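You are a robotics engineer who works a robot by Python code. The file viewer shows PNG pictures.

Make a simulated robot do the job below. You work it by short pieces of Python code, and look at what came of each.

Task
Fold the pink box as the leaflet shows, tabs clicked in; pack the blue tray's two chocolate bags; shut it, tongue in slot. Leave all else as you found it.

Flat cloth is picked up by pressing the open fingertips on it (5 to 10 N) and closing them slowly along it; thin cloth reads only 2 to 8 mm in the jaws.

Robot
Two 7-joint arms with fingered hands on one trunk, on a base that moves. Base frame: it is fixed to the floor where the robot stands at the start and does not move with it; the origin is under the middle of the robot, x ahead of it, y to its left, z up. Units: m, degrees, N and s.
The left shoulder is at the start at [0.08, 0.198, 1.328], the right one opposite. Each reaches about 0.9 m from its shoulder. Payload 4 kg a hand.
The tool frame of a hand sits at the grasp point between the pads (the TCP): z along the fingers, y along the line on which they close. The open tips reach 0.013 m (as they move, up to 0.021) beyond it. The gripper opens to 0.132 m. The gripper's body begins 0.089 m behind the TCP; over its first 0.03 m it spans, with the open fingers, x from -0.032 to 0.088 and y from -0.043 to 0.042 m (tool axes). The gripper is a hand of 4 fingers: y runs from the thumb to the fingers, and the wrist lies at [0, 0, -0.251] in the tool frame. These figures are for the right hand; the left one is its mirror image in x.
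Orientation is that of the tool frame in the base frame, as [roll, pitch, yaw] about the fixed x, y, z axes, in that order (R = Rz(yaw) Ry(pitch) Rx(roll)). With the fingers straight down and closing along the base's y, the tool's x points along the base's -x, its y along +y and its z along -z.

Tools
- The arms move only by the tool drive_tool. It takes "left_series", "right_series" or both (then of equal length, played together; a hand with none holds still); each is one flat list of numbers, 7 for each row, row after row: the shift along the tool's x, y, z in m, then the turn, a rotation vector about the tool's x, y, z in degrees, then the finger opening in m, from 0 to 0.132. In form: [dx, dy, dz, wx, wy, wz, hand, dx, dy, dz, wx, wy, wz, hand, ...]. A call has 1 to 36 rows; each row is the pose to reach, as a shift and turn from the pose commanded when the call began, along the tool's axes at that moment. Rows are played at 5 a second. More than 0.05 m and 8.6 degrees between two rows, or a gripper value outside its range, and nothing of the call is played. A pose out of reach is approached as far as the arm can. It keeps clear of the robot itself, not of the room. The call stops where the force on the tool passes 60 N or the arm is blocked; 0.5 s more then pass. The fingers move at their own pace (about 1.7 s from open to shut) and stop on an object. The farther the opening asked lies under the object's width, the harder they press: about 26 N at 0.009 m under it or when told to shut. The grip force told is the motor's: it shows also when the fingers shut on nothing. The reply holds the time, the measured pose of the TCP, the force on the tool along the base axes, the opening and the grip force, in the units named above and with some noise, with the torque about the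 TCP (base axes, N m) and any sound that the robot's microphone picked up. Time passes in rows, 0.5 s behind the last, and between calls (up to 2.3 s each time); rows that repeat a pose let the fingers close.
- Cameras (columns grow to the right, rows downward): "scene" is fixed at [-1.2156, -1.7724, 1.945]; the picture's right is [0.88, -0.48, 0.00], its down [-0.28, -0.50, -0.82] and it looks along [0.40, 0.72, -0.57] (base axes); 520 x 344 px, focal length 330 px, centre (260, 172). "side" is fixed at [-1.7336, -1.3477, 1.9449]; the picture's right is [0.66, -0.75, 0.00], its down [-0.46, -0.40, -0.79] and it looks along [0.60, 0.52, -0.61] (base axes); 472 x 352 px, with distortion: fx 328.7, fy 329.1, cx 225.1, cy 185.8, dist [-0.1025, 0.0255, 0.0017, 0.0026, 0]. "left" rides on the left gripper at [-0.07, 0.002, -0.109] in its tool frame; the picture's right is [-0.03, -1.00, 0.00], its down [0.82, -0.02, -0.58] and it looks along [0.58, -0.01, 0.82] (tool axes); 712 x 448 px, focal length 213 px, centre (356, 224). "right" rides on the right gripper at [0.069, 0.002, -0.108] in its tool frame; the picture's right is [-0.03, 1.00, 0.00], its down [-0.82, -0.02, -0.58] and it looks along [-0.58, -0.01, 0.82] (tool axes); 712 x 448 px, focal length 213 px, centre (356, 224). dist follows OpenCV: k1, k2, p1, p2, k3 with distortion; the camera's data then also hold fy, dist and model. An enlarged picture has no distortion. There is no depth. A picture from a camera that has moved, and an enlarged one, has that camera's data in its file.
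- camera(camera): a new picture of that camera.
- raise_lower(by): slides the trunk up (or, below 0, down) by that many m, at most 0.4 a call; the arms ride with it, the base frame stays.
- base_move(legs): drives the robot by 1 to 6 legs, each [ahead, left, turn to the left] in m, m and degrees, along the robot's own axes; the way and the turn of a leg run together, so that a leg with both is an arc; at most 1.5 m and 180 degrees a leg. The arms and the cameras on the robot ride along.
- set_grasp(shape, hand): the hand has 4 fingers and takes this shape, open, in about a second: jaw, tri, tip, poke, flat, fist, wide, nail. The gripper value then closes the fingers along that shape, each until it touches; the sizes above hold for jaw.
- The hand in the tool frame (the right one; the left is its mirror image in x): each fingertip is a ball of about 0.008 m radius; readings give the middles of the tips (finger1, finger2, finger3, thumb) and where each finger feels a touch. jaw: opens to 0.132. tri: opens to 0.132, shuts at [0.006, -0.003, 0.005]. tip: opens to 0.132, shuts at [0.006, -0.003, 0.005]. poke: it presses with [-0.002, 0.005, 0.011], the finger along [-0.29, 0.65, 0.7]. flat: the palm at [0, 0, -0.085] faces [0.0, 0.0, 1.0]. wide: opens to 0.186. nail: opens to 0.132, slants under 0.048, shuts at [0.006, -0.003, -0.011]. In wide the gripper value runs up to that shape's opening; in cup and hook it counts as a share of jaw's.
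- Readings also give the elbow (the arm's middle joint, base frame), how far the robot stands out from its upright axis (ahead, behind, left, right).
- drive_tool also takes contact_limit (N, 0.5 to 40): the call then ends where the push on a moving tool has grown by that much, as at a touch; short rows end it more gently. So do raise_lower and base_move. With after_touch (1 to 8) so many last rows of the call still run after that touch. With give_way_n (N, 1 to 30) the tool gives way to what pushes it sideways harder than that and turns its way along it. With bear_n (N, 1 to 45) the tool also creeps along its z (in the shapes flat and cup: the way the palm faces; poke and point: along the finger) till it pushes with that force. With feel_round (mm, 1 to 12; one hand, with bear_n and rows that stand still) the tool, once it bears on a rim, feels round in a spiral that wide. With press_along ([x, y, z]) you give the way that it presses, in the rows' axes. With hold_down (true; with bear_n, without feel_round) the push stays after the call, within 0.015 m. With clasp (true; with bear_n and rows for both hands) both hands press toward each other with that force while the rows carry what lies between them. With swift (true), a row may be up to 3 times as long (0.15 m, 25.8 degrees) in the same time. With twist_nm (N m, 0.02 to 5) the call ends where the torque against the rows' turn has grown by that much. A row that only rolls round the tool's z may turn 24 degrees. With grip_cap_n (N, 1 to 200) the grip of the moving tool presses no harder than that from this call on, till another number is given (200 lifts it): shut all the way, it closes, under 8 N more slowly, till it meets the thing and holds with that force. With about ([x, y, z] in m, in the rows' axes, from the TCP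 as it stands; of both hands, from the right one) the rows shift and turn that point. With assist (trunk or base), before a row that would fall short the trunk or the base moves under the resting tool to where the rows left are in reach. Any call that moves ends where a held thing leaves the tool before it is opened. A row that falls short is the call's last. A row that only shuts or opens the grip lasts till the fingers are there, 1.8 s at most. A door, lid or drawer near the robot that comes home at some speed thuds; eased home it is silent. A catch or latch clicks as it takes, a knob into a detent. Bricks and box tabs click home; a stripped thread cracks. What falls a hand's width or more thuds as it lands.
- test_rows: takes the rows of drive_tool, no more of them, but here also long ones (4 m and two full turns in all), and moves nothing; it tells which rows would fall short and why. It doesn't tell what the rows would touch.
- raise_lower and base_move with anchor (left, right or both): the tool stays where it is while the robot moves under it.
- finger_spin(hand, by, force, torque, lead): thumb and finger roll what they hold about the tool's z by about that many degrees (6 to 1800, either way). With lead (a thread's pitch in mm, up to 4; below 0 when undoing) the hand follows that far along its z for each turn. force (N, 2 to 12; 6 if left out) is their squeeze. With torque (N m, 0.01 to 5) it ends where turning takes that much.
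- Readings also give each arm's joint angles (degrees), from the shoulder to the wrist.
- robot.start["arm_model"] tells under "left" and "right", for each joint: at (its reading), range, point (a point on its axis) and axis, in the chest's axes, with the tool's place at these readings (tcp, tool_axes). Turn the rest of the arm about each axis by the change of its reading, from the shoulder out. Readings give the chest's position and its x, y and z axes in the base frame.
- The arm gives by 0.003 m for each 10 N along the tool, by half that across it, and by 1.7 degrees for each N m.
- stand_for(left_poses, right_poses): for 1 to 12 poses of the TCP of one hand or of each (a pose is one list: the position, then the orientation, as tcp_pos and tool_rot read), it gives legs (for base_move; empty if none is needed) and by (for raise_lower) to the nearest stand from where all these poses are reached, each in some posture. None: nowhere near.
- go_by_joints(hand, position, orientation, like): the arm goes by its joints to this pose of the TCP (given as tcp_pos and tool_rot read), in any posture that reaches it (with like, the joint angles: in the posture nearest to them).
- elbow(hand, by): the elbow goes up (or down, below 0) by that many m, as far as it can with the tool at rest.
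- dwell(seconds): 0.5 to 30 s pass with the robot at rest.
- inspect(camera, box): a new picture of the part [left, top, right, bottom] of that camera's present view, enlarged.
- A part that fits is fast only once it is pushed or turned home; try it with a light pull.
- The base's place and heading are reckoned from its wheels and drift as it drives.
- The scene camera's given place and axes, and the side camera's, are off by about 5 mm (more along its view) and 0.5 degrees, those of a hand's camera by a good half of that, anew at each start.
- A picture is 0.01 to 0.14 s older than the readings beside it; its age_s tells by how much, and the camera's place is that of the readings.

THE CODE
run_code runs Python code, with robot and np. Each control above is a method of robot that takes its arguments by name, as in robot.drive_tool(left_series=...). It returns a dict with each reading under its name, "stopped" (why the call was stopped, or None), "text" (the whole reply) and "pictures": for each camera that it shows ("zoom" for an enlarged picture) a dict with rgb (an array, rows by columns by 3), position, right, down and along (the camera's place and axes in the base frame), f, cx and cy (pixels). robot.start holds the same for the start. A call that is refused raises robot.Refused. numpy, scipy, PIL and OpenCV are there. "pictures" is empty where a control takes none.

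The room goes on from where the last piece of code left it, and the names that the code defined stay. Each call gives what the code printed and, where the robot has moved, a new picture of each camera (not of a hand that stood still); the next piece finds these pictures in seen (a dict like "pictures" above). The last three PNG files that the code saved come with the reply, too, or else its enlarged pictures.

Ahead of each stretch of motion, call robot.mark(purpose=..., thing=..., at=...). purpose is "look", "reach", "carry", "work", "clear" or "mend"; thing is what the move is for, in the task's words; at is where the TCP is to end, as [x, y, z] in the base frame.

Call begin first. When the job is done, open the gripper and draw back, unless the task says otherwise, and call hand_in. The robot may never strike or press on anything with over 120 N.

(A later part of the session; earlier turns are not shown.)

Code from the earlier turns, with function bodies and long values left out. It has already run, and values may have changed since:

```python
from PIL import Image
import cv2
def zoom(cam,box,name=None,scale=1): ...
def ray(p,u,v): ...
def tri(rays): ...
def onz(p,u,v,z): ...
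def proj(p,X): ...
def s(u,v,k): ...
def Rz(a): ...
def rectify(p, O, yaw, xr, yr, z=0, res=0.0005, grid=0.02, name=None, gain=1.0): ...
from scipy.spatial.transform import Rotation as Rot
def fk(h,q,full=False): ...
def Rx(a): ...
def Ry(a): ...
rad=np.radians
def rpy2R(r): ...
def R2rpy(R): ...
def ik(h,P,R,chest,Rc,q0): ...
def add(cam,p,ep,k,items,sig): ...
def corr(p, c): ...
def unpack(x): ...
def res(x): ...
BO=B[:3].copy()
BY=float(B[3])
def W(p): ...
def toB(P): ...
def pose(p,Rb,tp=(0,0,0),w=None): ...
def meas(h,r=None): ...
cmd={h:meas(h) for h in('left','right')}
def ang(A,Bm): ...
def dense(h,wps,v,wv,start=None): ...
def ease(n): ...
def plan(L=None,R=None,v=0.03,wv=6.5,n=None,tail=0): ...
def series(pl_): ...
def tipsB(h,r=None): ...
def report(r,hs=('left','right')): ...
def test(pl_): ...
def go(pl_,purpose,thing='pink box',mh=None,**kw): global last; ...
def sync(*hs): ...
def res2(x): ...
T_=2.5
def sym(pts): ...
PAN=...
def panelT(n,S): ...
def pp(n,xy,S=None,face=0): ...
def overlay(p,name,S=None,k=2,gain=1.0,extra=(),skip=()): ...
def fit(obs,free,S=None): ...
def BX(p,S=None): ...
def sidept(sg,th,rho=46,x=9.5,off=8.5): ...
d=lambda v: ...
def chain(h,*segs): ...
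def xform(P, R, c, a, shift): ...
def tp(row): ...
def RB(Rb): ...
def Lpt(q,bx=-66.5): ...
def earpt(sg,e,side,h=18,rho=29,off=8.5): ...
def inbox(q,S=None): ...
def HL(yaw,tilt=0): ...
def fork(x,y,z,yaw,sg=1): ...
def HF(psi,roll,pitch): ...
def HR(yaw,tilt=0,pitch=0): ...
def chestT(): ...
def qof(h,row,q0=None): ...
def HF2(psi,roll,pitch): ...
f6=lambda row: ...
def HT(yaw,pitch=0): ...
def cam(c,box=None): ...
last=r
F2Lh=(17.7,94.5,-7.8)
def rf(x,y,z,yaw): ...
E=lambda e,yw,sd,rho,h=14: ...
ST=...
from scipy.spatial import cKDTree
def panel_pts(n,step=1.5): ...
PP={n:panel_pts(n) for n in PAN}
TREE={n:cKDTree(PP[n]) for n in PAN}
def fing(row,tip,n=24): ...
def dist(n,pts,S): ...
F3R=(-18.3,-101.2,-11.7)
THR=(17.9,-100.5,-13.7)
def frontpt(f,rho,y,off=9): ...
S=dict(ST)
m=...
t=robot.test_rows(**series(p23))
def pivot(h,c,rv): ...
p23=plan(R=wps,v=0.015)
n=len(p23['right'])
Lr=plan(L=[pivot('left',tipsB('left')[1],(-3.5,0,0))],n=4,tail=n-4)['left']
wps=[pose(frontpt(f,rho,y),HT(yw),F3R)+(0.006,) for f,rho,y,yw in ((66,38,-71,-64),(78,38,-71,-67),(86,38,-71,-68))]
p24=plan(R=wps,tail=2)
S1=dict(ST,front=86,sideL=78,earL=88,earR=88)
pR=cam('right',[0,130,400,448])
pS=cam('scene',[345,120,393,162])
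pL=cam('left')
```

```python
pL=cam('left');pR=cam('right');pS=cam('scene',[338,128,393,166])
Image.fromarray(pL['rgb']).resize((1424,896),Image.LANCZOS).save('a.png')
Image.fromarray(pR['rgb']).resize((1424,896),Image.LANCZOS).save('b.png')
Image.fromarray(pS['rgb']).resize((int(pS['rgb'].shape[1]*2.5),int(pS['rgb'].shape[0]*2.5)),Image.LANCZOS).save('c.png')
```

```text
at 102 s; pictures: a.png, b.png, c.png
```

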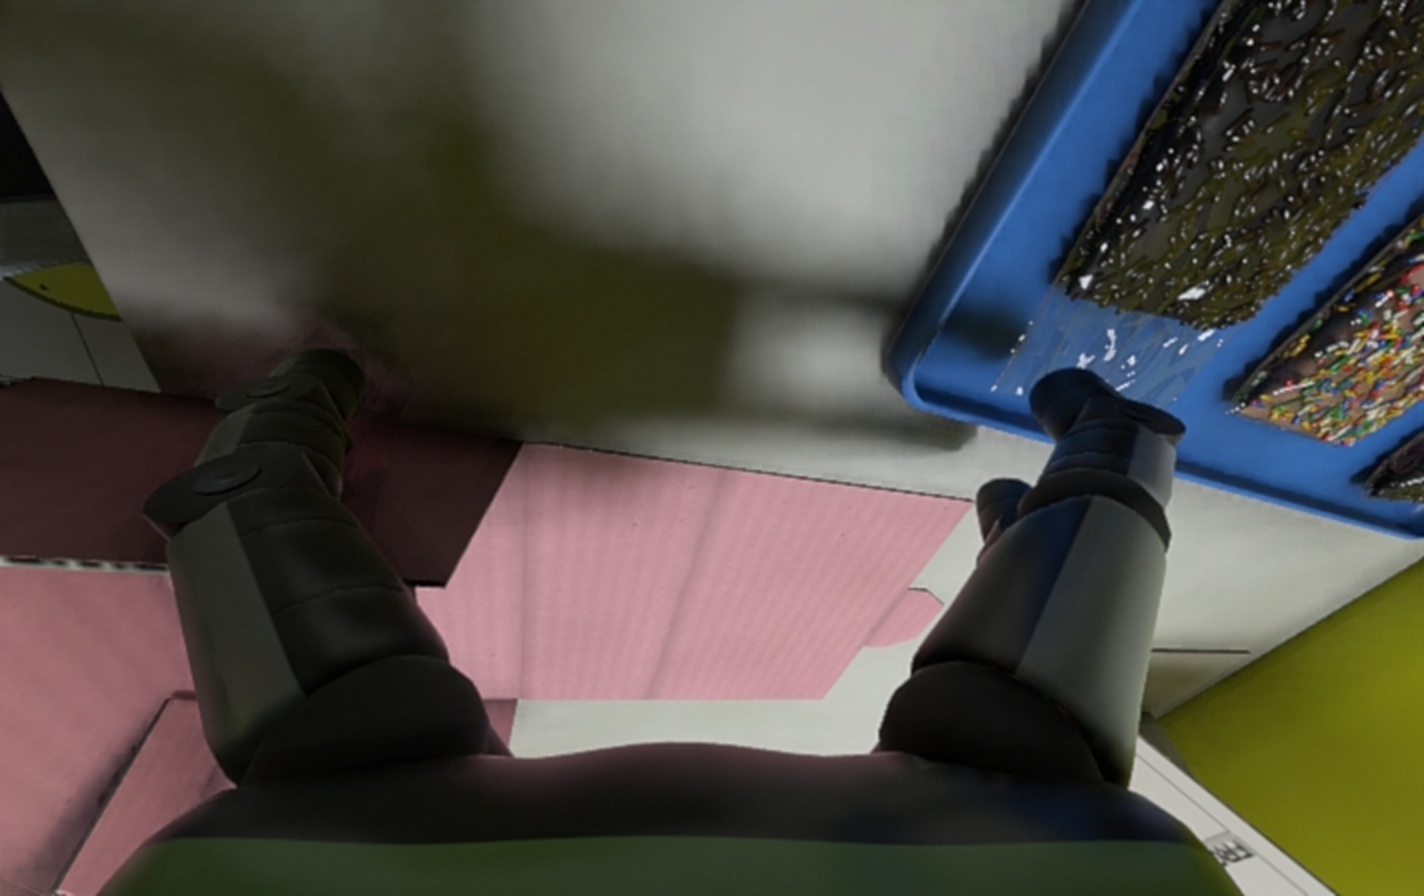

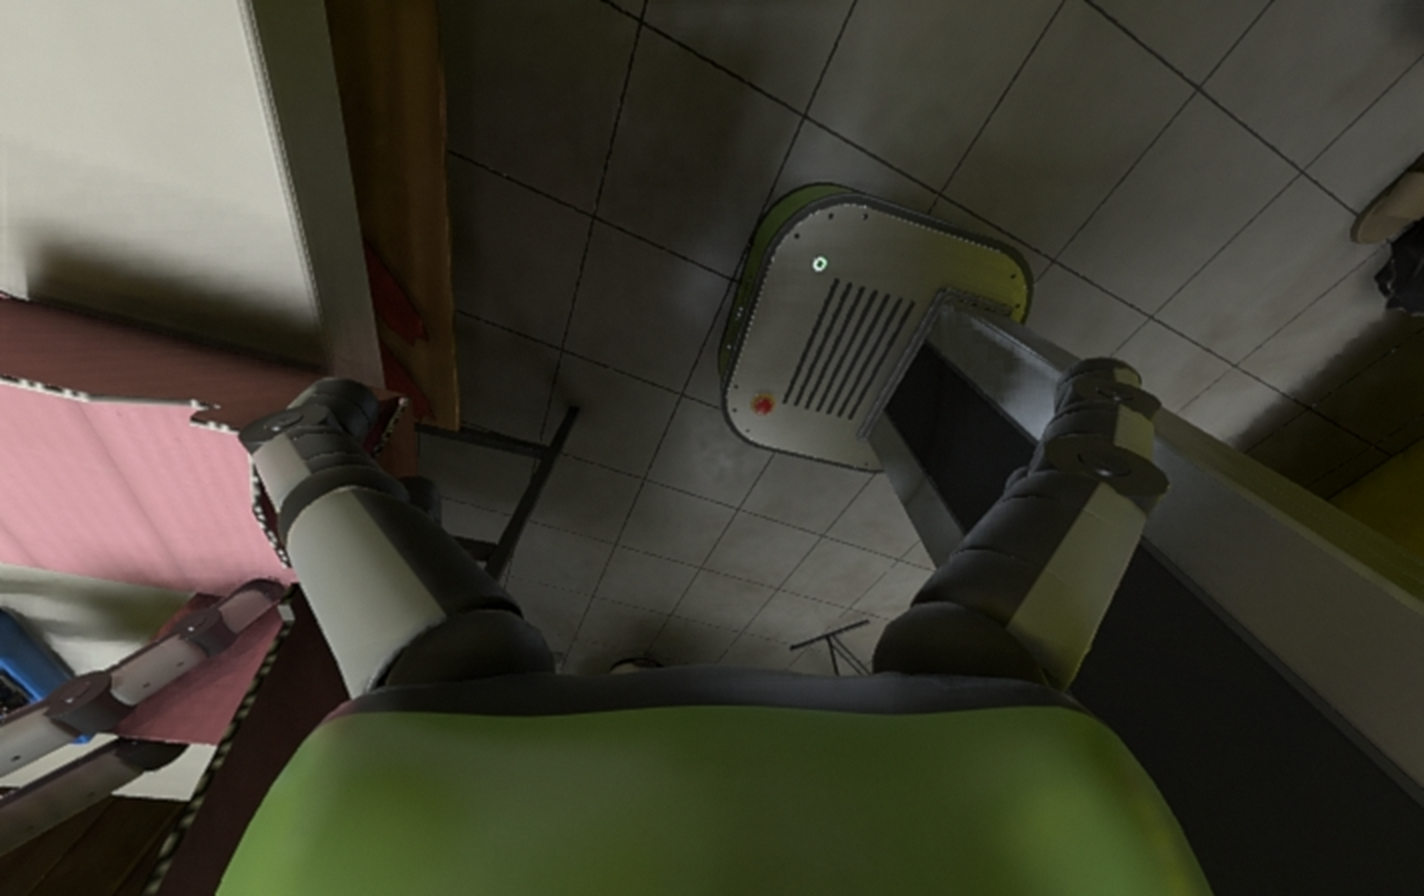

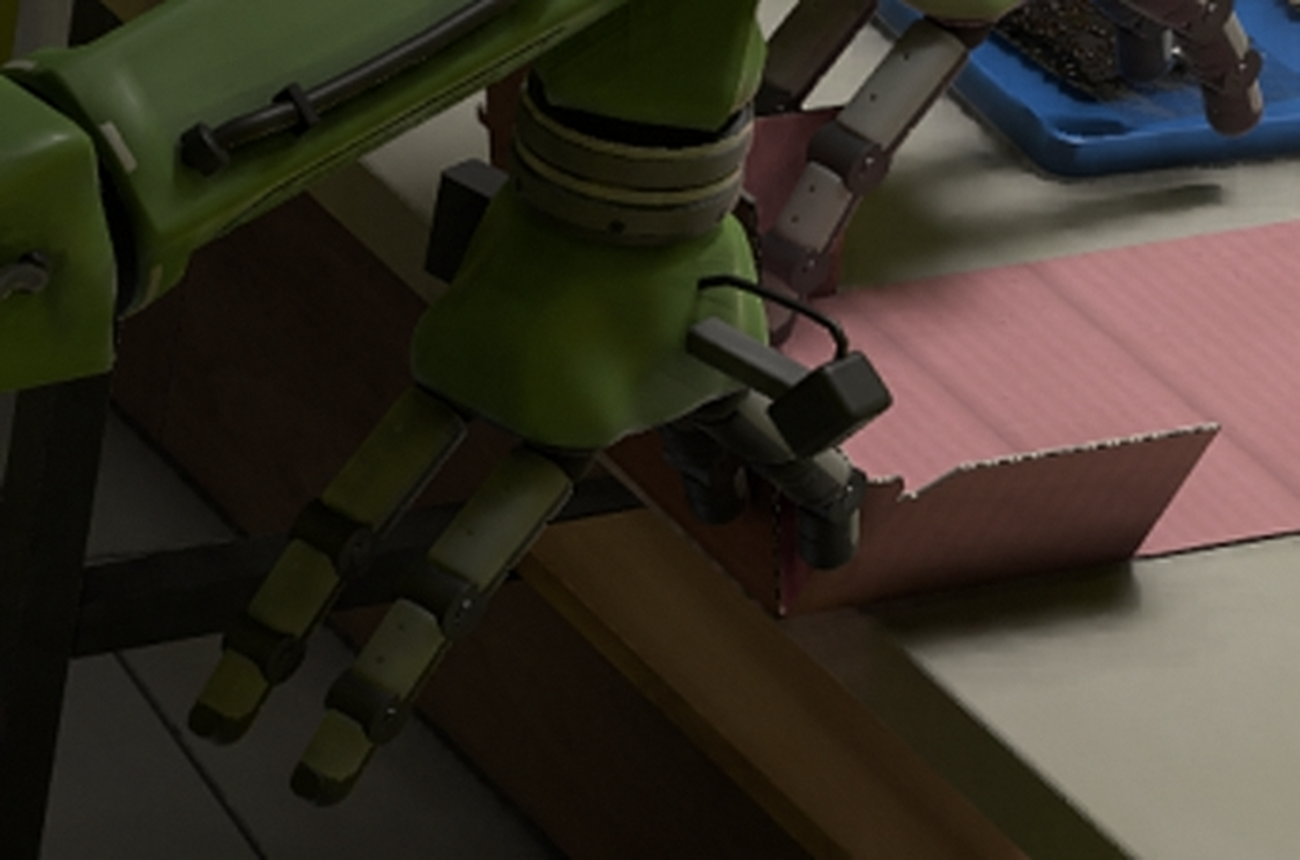

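```python
obs=[(pL,2,'lid',(283.2,80),972,501),(pL,2,'lid',(283.2,-80),824,698),(pL,2,'back',(113.5,80),524,444),(pL,2,'back',(113.5,-80),517,699),
(pL,2,'sideL',(112.5,140.8),445,586),(pS,2.5,'sideR',(112.5,-140.8),1218,427),(pS,2.5,'back',(113.5,-80),1138,554),(pS,2.5,'base',(0,-80),783,614,1)]
S=fit(obs,['x','y','yaw','sideL','sideR'])
S['front']=85
overlay(pL,'a.png',S,2,1.3);overlay(pR,'b.png',S,2,1.5);overlay(pS,'c.png',S,2.5,1.6)
```

```text
{'x': -77.3, 'y': 1.4, 'yaw': -1.7, 'sideL': 80.1, 'sideR': 66.4} res px [-0.4 -0.8 -1.7 -0.1  0.9 -1.6  1.5  0.5  0.2 -0.   0.6 -0.3 -1.   0.8
 -0.4  3.1]
at 102 s; pictures: a.png, b.png, c.png
```

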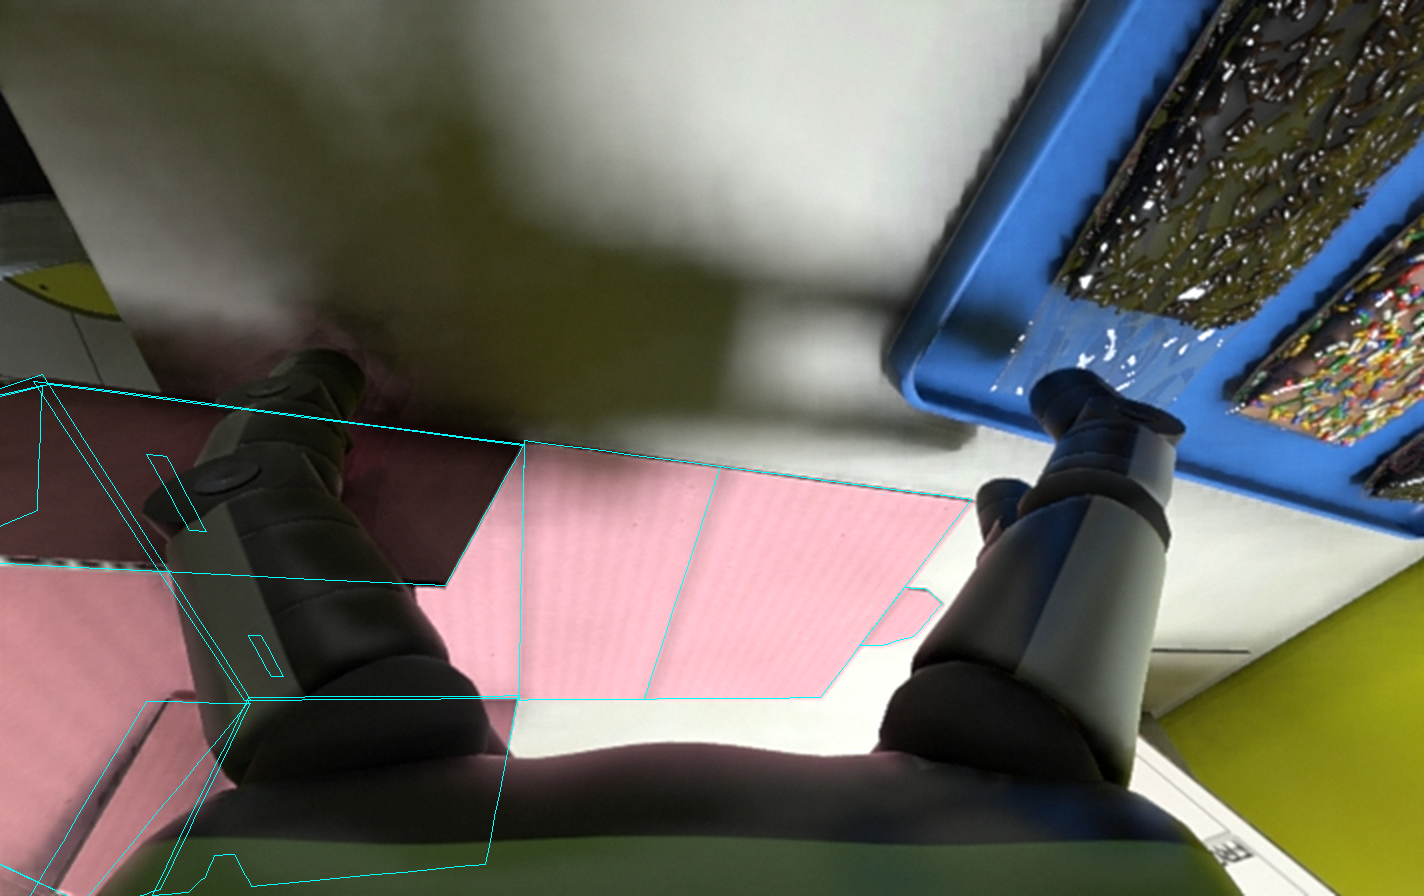

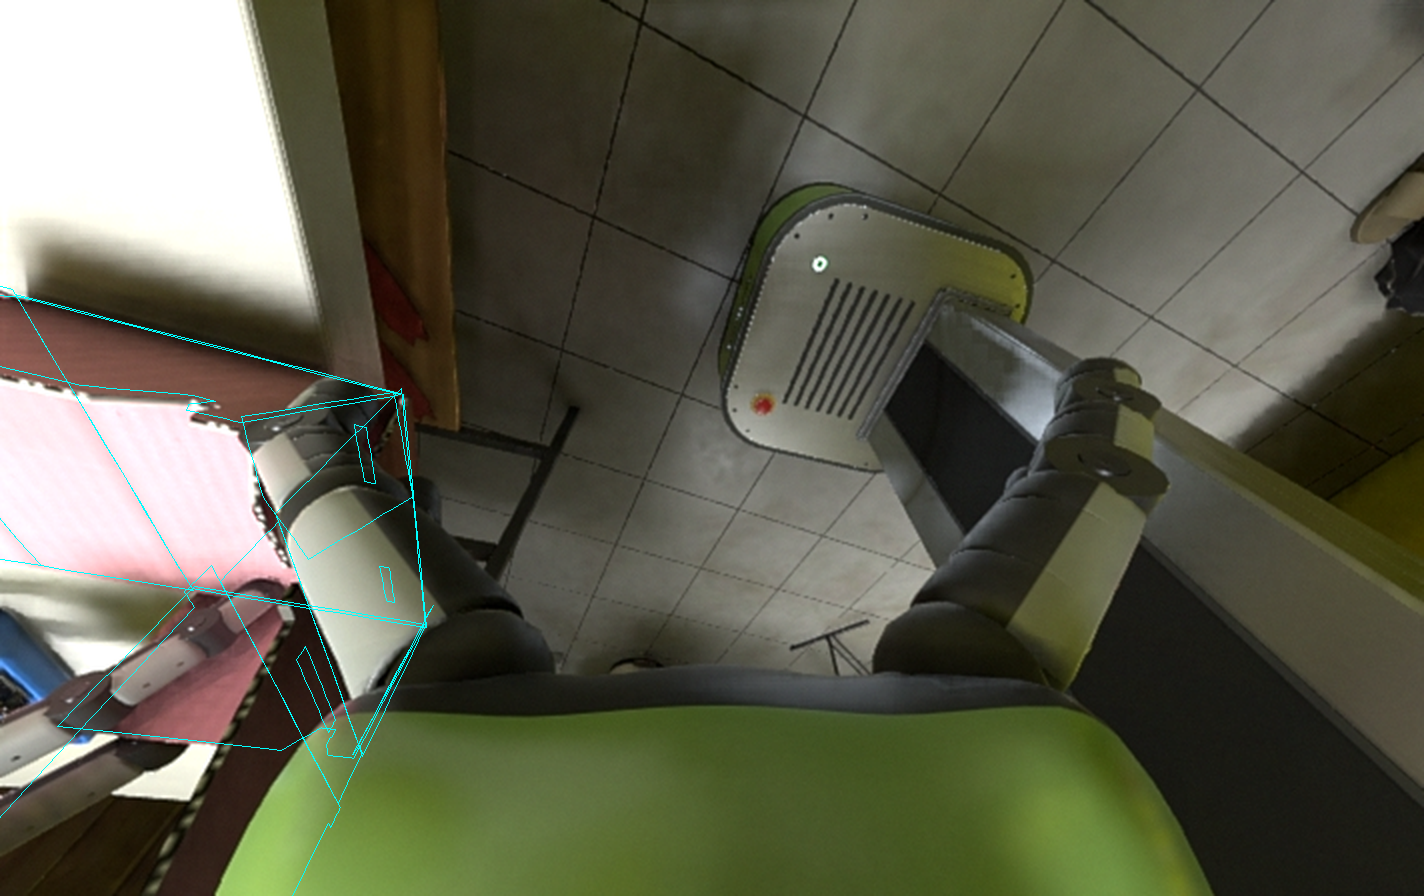

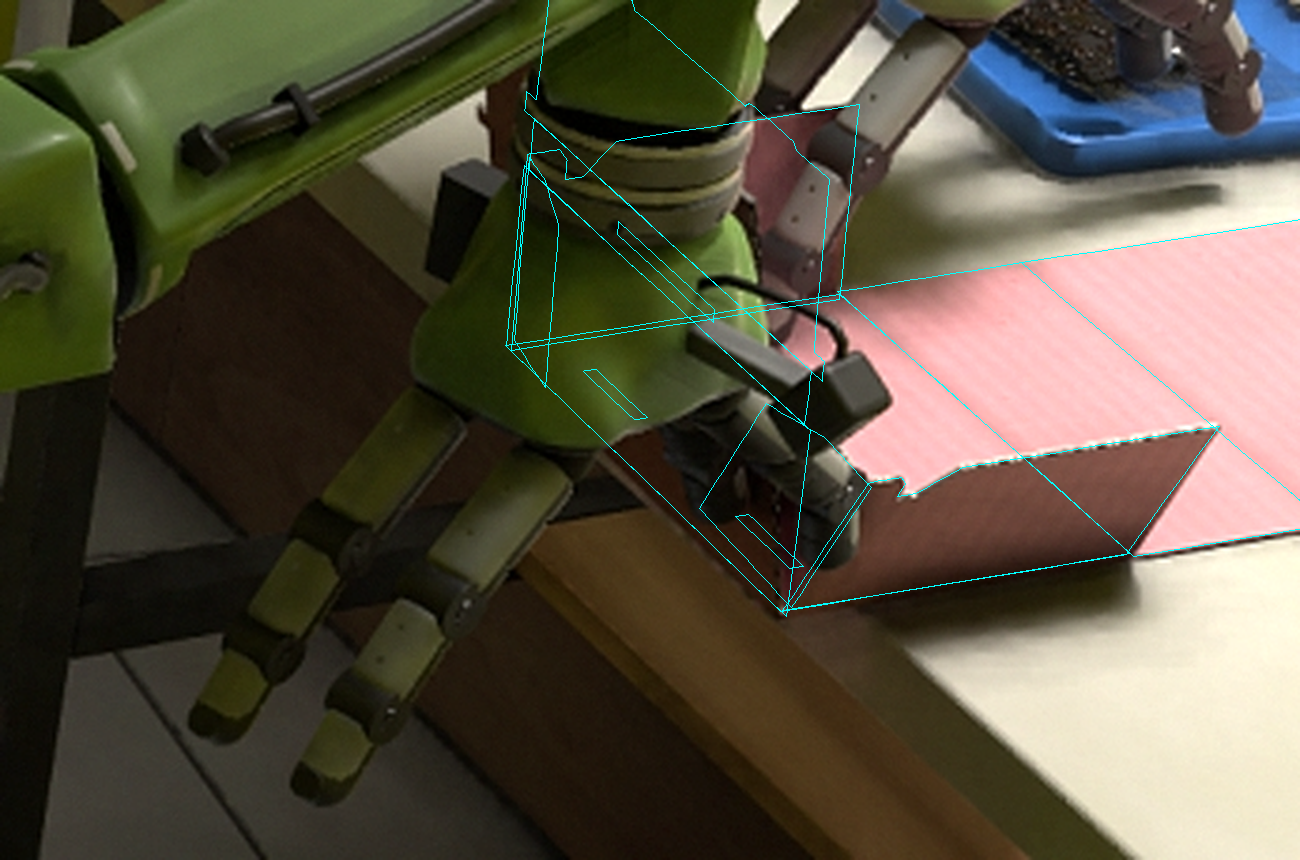

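```python
ST.update(S)
S=dict(ST);S['front']=78;S['earR']=80
overlay(pL,'a.png',S,2,1.3);overlay(pR,'b.png',S,2,1.5);overlay(pS,'c.png',S,2.5,2.2)
print([np.round(inbox(t),1) for t in tipsB('right')]);print([np.round(inbox(t),1) for t in tipsB('left')])
```

```text
[array([-195.3, -167.2,   37.8]), array([-208.2, -132.1,   38.1]), array([-15.9, -63.6,  37.4]), array([ -5. , -98.2,  37.4])]
[array([68.9, 93.2,  7.3]), array([77.5, 58.8,  6.1]), array([260. , 100. ,  29.6]), array([250.9, 135.3,  31.1])]
at 102 s; pictures: a.png, b.png, c.png
```

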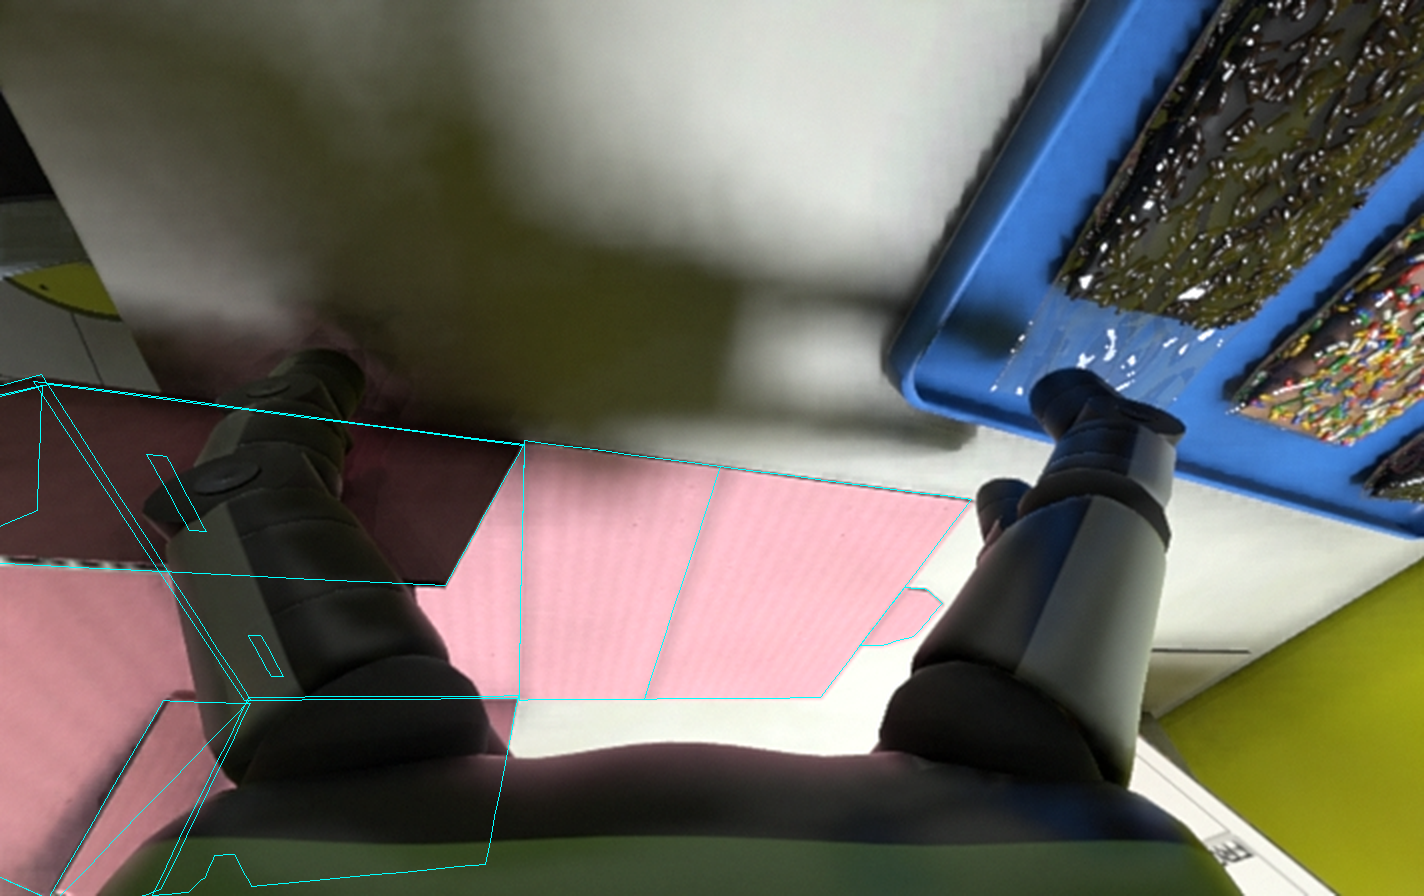

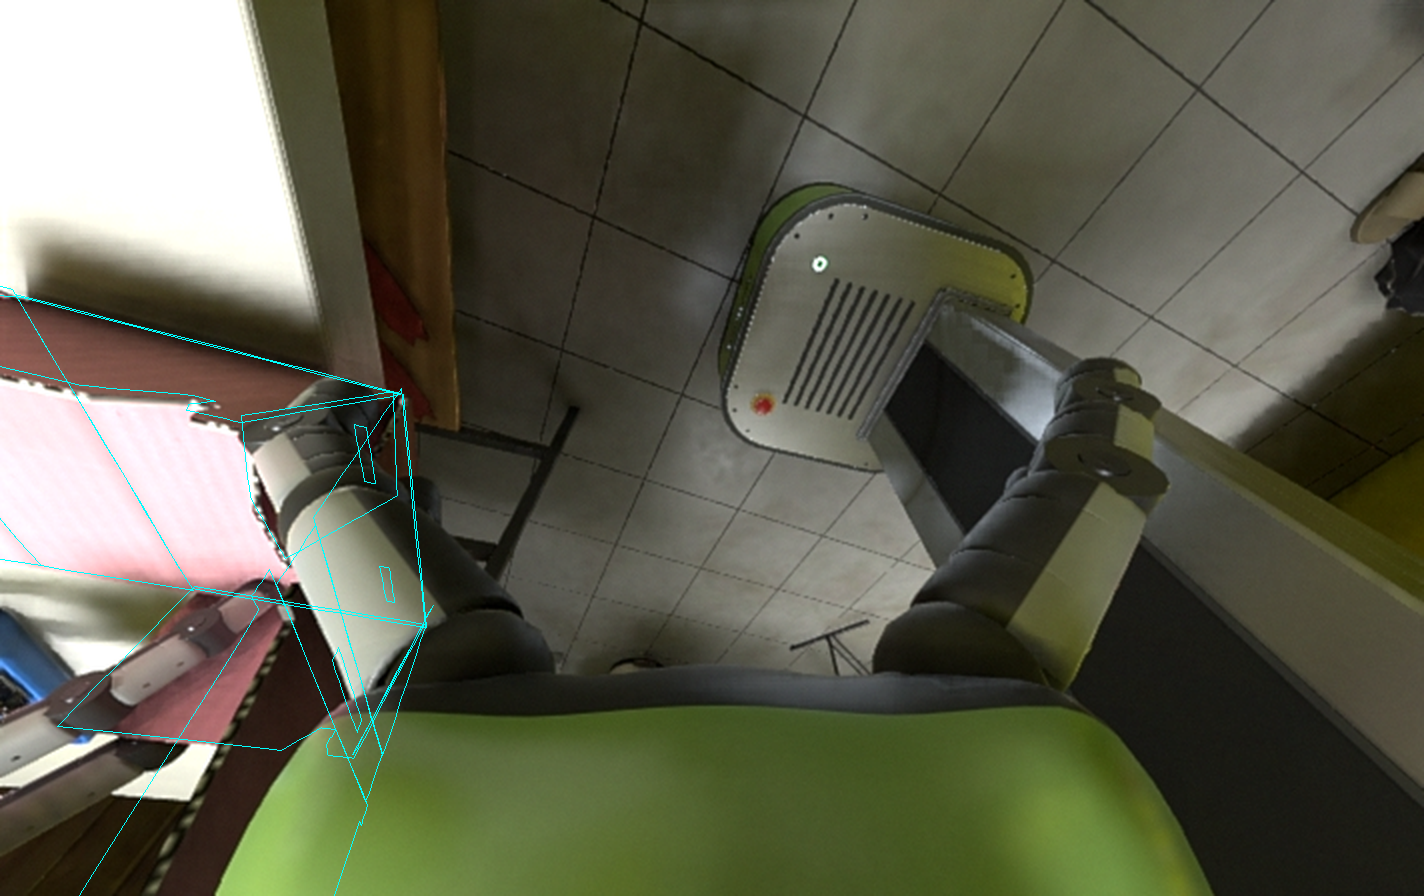

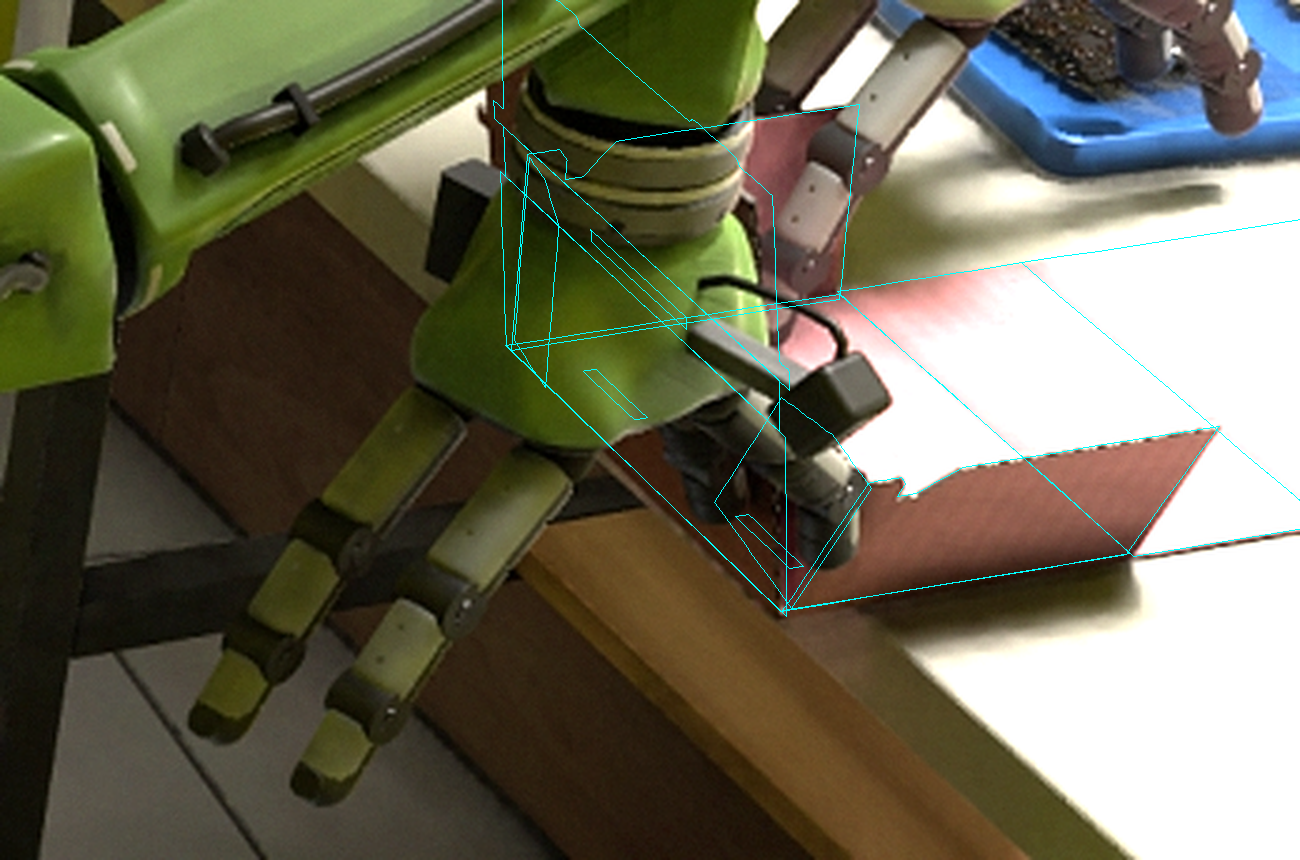

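```python
ST['front']=79;ST['earR']=80
for u,v in [(886,355),(915,407),(1050,443),(1180,480),(1420,540)]:
    print([np.round(inbox(toB(onz(pL,*s(u,v,2),BO[2]+z/1000))),1) for z in (10,18)])
P,R=cmd['left'];f2=inbox(toB(P+R@np.array(F2Lh)/1000));print('cmd f2',f2)
Rb=Rz(rad(ST['yaw'])).T@Rz(BY).T@R;print(np.round(Rb,3))
def Lhold(psi,roll,pitch,p): return pose(BX(p),HF2(psi,roll,pitch),F2Lh)
LT=np.array([(-17.7,94.5,-7.8),(17.7,94.5,-7.8),(17.7,-94.5,-7.8),(-17.7,-94.5,-7.8)])
for a in [(12.6,1,10),(0,3,8),(-3,6,0.4),(-3,8,0.4)]:
    row=Lhold(*a,f2);print(a,[np.round(inbox(toB(row[0]+row[1]@t/1000)),1).tolist() for t in LT],np.round(qof('left',row)[0]),round(qof('left',row)[1],2))
    for th in (84,87,90):
        S=dict(ST);S['sideL']=th;print('   ',th,np.round(dist('sideL',fing(row,LT[0])+[0,0,6],S)[0],1),np.round(dist('sideL',fing(row,LT[0])+[0,0,6],S)[2]))
```

```text
[array([209.4, 132.4,  10. ]), array([203.9, 134.6,  18. ])]
[array([227.1, 118.7,  10. ]), array([220.3, 122. ,  18. ])]
[array([284.4, 115. ,  10. ]), array([273.3, 118.5,  18. ])]
[array([355.9, 109.4,  10. ]), array([339.4, 113.3,  18. ])]
[array([547.6,  98.6,  10. ]), array([516.6, 103.3,  18. ])]
cmd f2 [74.8876 61.4959 -4.155 ]
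[[ 0.217 -0.965  0.15 ]
 [-0.976 -0.211  0.053]
 [-0.02  -0.158 -0.987]]
(12.6, 1, 10) [[67.2, 96.0, -3.5], [74.9, 61.5, -4.2], [256.7, 101.5, 28.7], [248.9, 136.1, 29.3]] [-18.  22.  18.  52. 143. 102.  -3.] 0.0
    84 15.4 [ 97. 141.]
    87 16.1 [68. 83.]
    90 16.3 [68. 82.]
(0, 3, 8) [[74.9, 96.8, -2.3], [74.9, 61.5, -4.2], [262.0, 60.1, 22.1], [262.0, 95.5, 24.0]] [-20.  27.  16.  46. 144. 100. -13.] 0.0
    84 7.7 [107. 141.]
    87 11.0 [106. 140.]
    90 14.2 [106. 140.]
(-3, 6, 0.4) [[76.7, 96.7, -0.5], [74.9, 61.5, -4.2], [263.6, 51.5, -2.8], [265.5, 86.6, 0.9]] [-21.  44.   6.  31. 144.  98. -14.] 0.0
    84 4.2 [112. 137.]
    87 7.0 [112. 137.]
    90 9.9 [112. 136.]
(-3, 8, 0.4) [[76.7, 96.5, 0.8], [74.9, 61.5, -4.2], [263.6, 51.4, -2.8], [265.4, 86.4, 2.1]] [-22.  45.   4.  30. 142.  98. -12.] 0.0
    84 2.5 [112. 134.]
    87 5.1 [112. 138.]
    90 8.0 [112. 137.]
at 102 s; pictures: none, as the robot has not moved
```

```python
print('err',np.round(Rz(BY+rad(ST['yaw'])).T@(meas('left')[0]-cmd['left'][0])*1000,1))
pl=plan(L=[Lhold(4,3,7.5,(75.2,61.3,-4.2)),Lhold(0.5,4,3,(75.8,61.2,-4.2)),Lhold(0,4,0.2,(78.0,59.3,-1.2))],v=0.008,wv=2.6,tail=2)
print(len(pl['left']))
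r=go(pl,'work')
print([np.round(inbox(t),1) for t in tipsB('left')])
pL=cam('left');pR=cam('right');pS=cam('scene',[338,128,393,166])
overlay(pL,'a.png',ST,2,1.3);overlay(pR,'b.png',ST,2,1.5);overlay(pS,'c.png',ST,2.5,1.6)
```

```text
err [ 1.6 -1.8  7.4]
11
stopped: None clock 105.0
   left_force: [-2.3, 2.9, 13.7]
   left_mean force: [-2.57, 2.43, 13.45]
   left_wrist_torque: [-0.23, 0.21, 0.02]
   left_width: 0.173
   left_finger_force: 0.1
   left_touch: [-, [0.0192, 0.0942, -0.0017], [0.0186, -0.0951, -0.0031], -]
   left_joint angles: [-19.3, 42.4, 8.2, 31.6, 145.7, 100.3, -13.2]
   right_force: [-1.7, -0.2, -0.5]
   right_mean force: [-1.47, 0.24, -0.41]
   right_wrist_torque: [-0.01, 0.03, 0.11]
   right_width: 0.1853
   right_finger_force: 0.0
   right_touch: [-, -, [-0.0146, -0.1181, -0.0188], -]
   right_joint angles: [-9.7, -38.3, 42.2, 100.6, 131.6, 132.4, -55.9]
   left joints allow a turn about the tool's z of: [160.0, -180.0]
left tcpB [100.   73.3  -0.3] err [ 2.6 -0.5  7.1] 0.77 tipsB [[6.2, 92.4, 9.0], [5.8, 56.6, 7.0], [194.0, 52.8, 6.1], [194.4, 88.5, 9.2]]
right tcpB [-186.7 -111.2   24.1] err [ 1.8  0.2 -0.2] 0.4 tipsB [[-278.0, -159.7, 37.7], [-289.6, -124.2, 37.9], [-89.3, -61.1, 41.4], [-85.7, -97.9, 38.0]]
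[array([80.8, 93.5,  9. ]), array([81.4, 57.6,  7. ]), array([269.7,  59.4,   6.1]), array([269.1,  95.1,   9.2])]
at 105 s; pictures: scene, left, side, a.png, b.png, c.png
```

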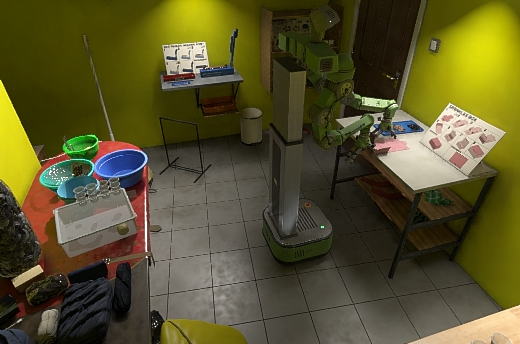

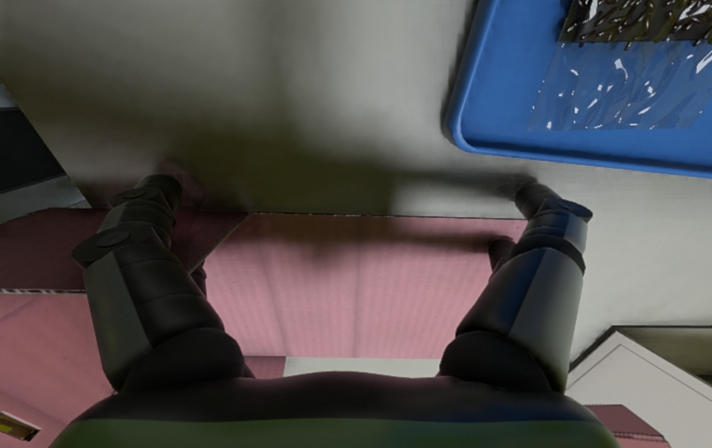

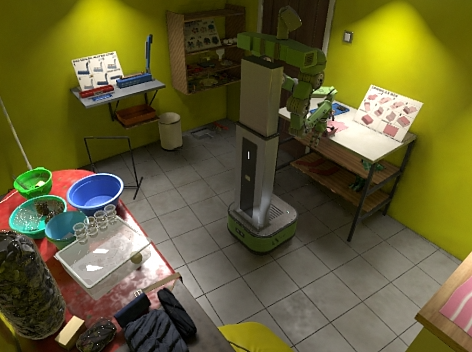

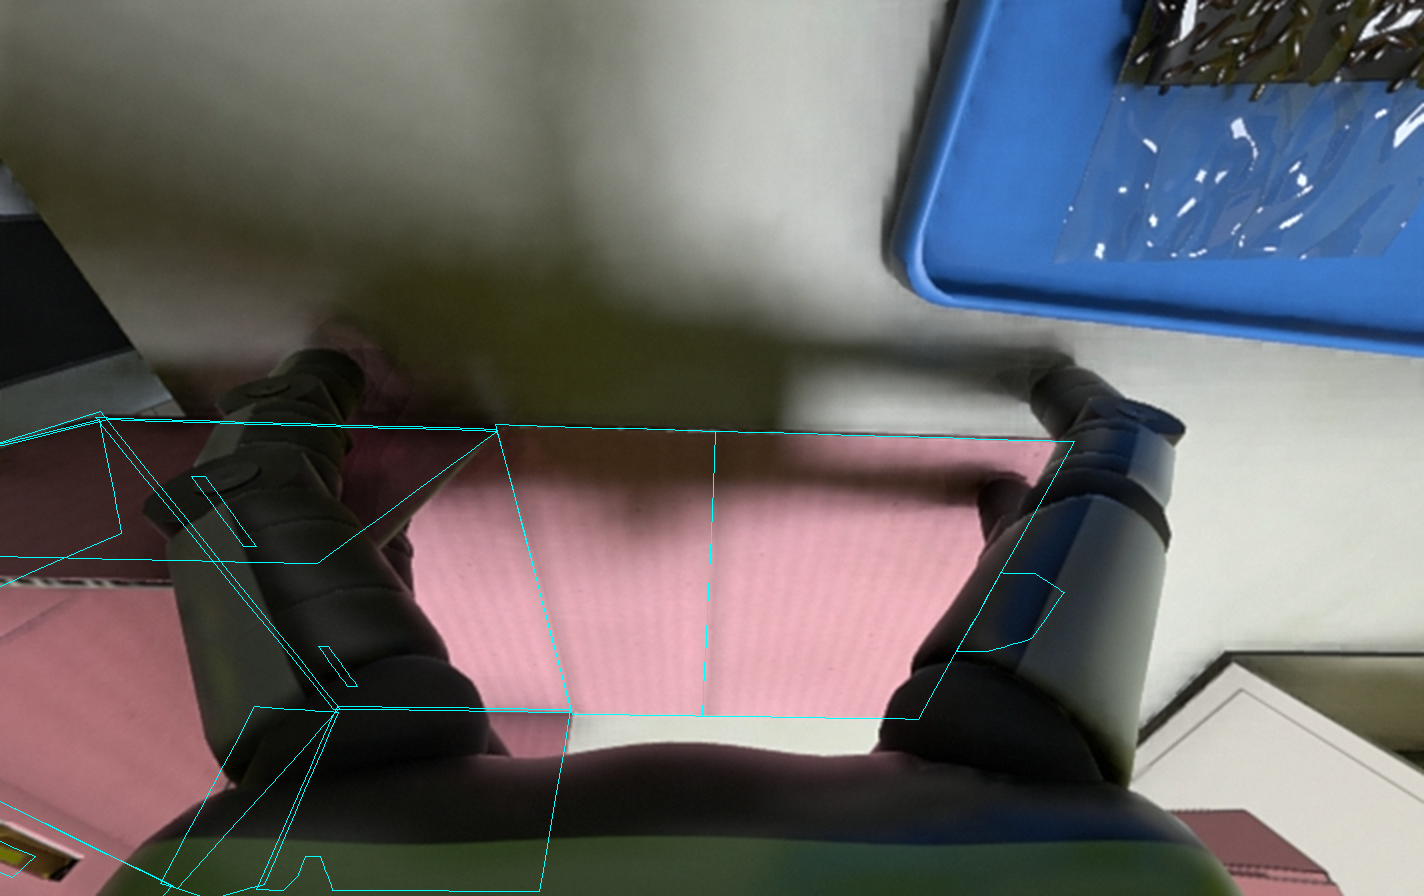

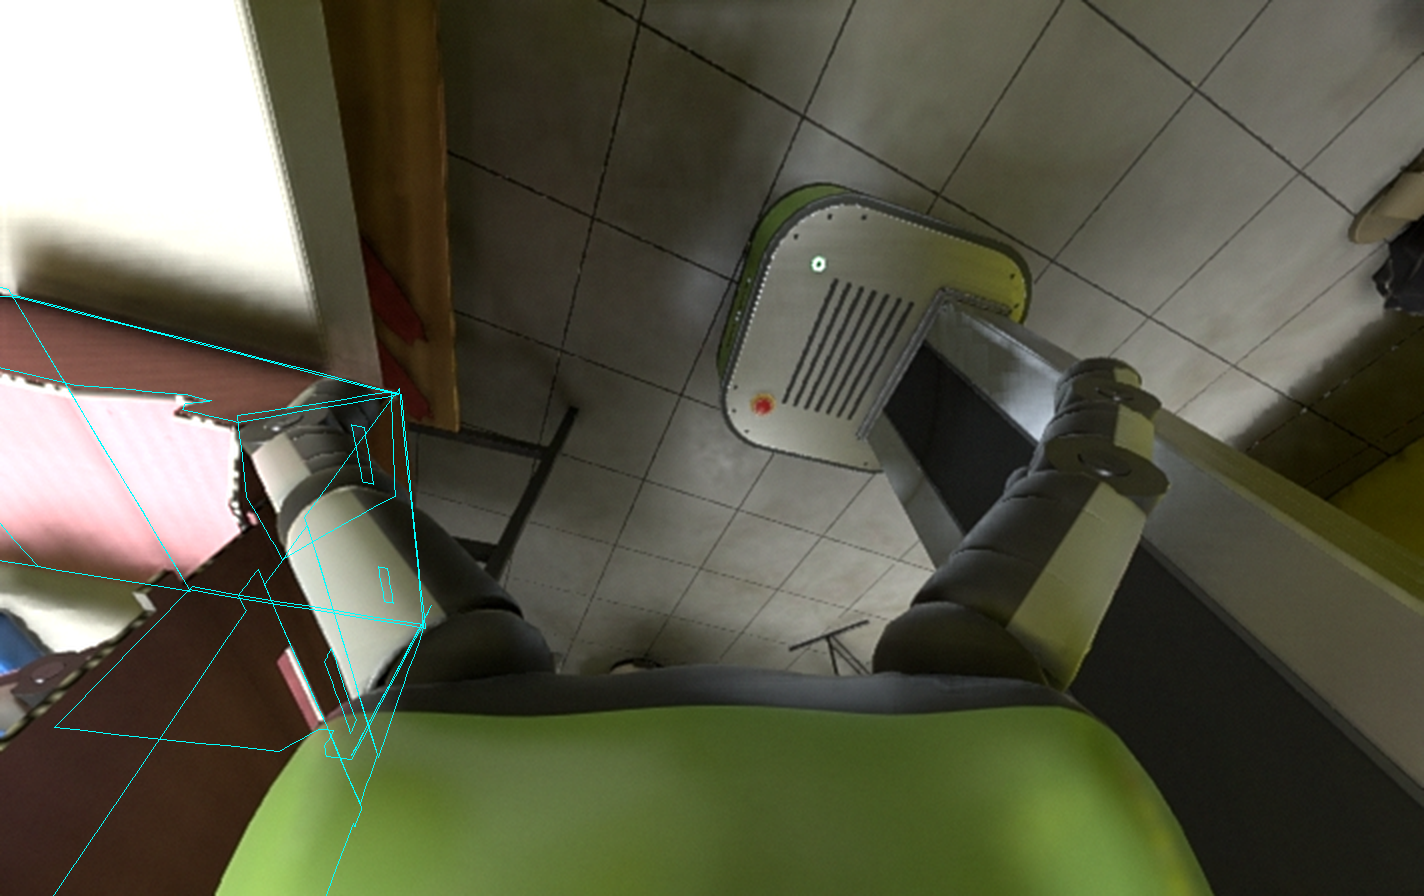

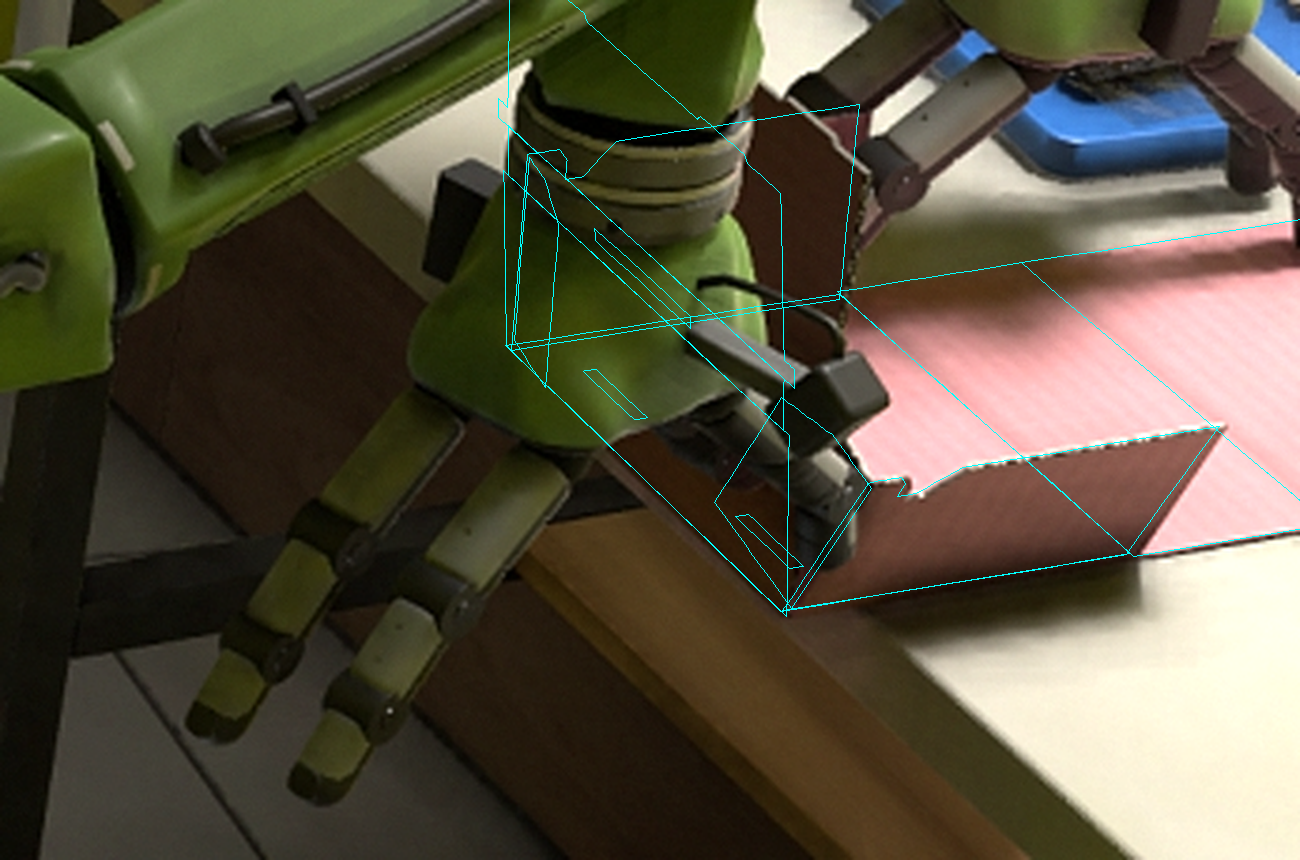

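```python
print(last['right_fingertips'],last['left_fingertips'])
print([np.round(inbox(t),1) for t in tipsB('right')])
obs=[(pL,2,'back',(113.5,80),498,424),(pL,2,'back',(113.5,-80),572,714),(pL,2,'back',(176.5,80),717,430),(pL,2,'back',(176.5,-80),705,716),
(pS,2.5,'sideR',(112.5,-140.8),1225,427),(pS,2.5,'back',(113.5,-80),1142,554),(pS,2.5,'inner',(-141,-74.2),869,175),(pR,2,'inner',(-87,-82.5),136,596)]
S=fit(obs,['x','y','yaw','sideR','front'])
S['sideL']=88
overlay(pL,'a.png',S,2,1.3);overlay(pR,'b.png',S,2,1.5);overlay(pS,'c.png',S,2.5,1.6)
```

```text
[[0.0184, 0.1019, -0.0131], [-0.019, 0.1021, -0.0132], [-0.0181, -0.1079, -0.0178], [0.018, -0.1001, -0.0145]] [[-0.0176, 0.0943, -0.0079], [0.0183, 0.0939, -0.0081], [0.0179, -0.0944, -0.0078], [-0.0179, -0.094, -0.0088]]
[array([-195.9, -166.9,   37.7]), array([-208.5, -131.7,   37.9]), array([-10.1, -62.8,  41.4]), array([ -5.5, -99.4,  38. ])]
{'x': -76.6, 'y': 2.2, 'yaw': -1.7, 'sideR': 65.0, 'front': 89.4} res px [ 0.9 -0.7  1.2 -0.3  0.9 -0.4 -0.4 -0.3 -1.1  0.6 -2.4  0.1 -1.2 -1.6
 -0.  -3.9]
at 105 s; pictures: a.png, b.png, c.png
```

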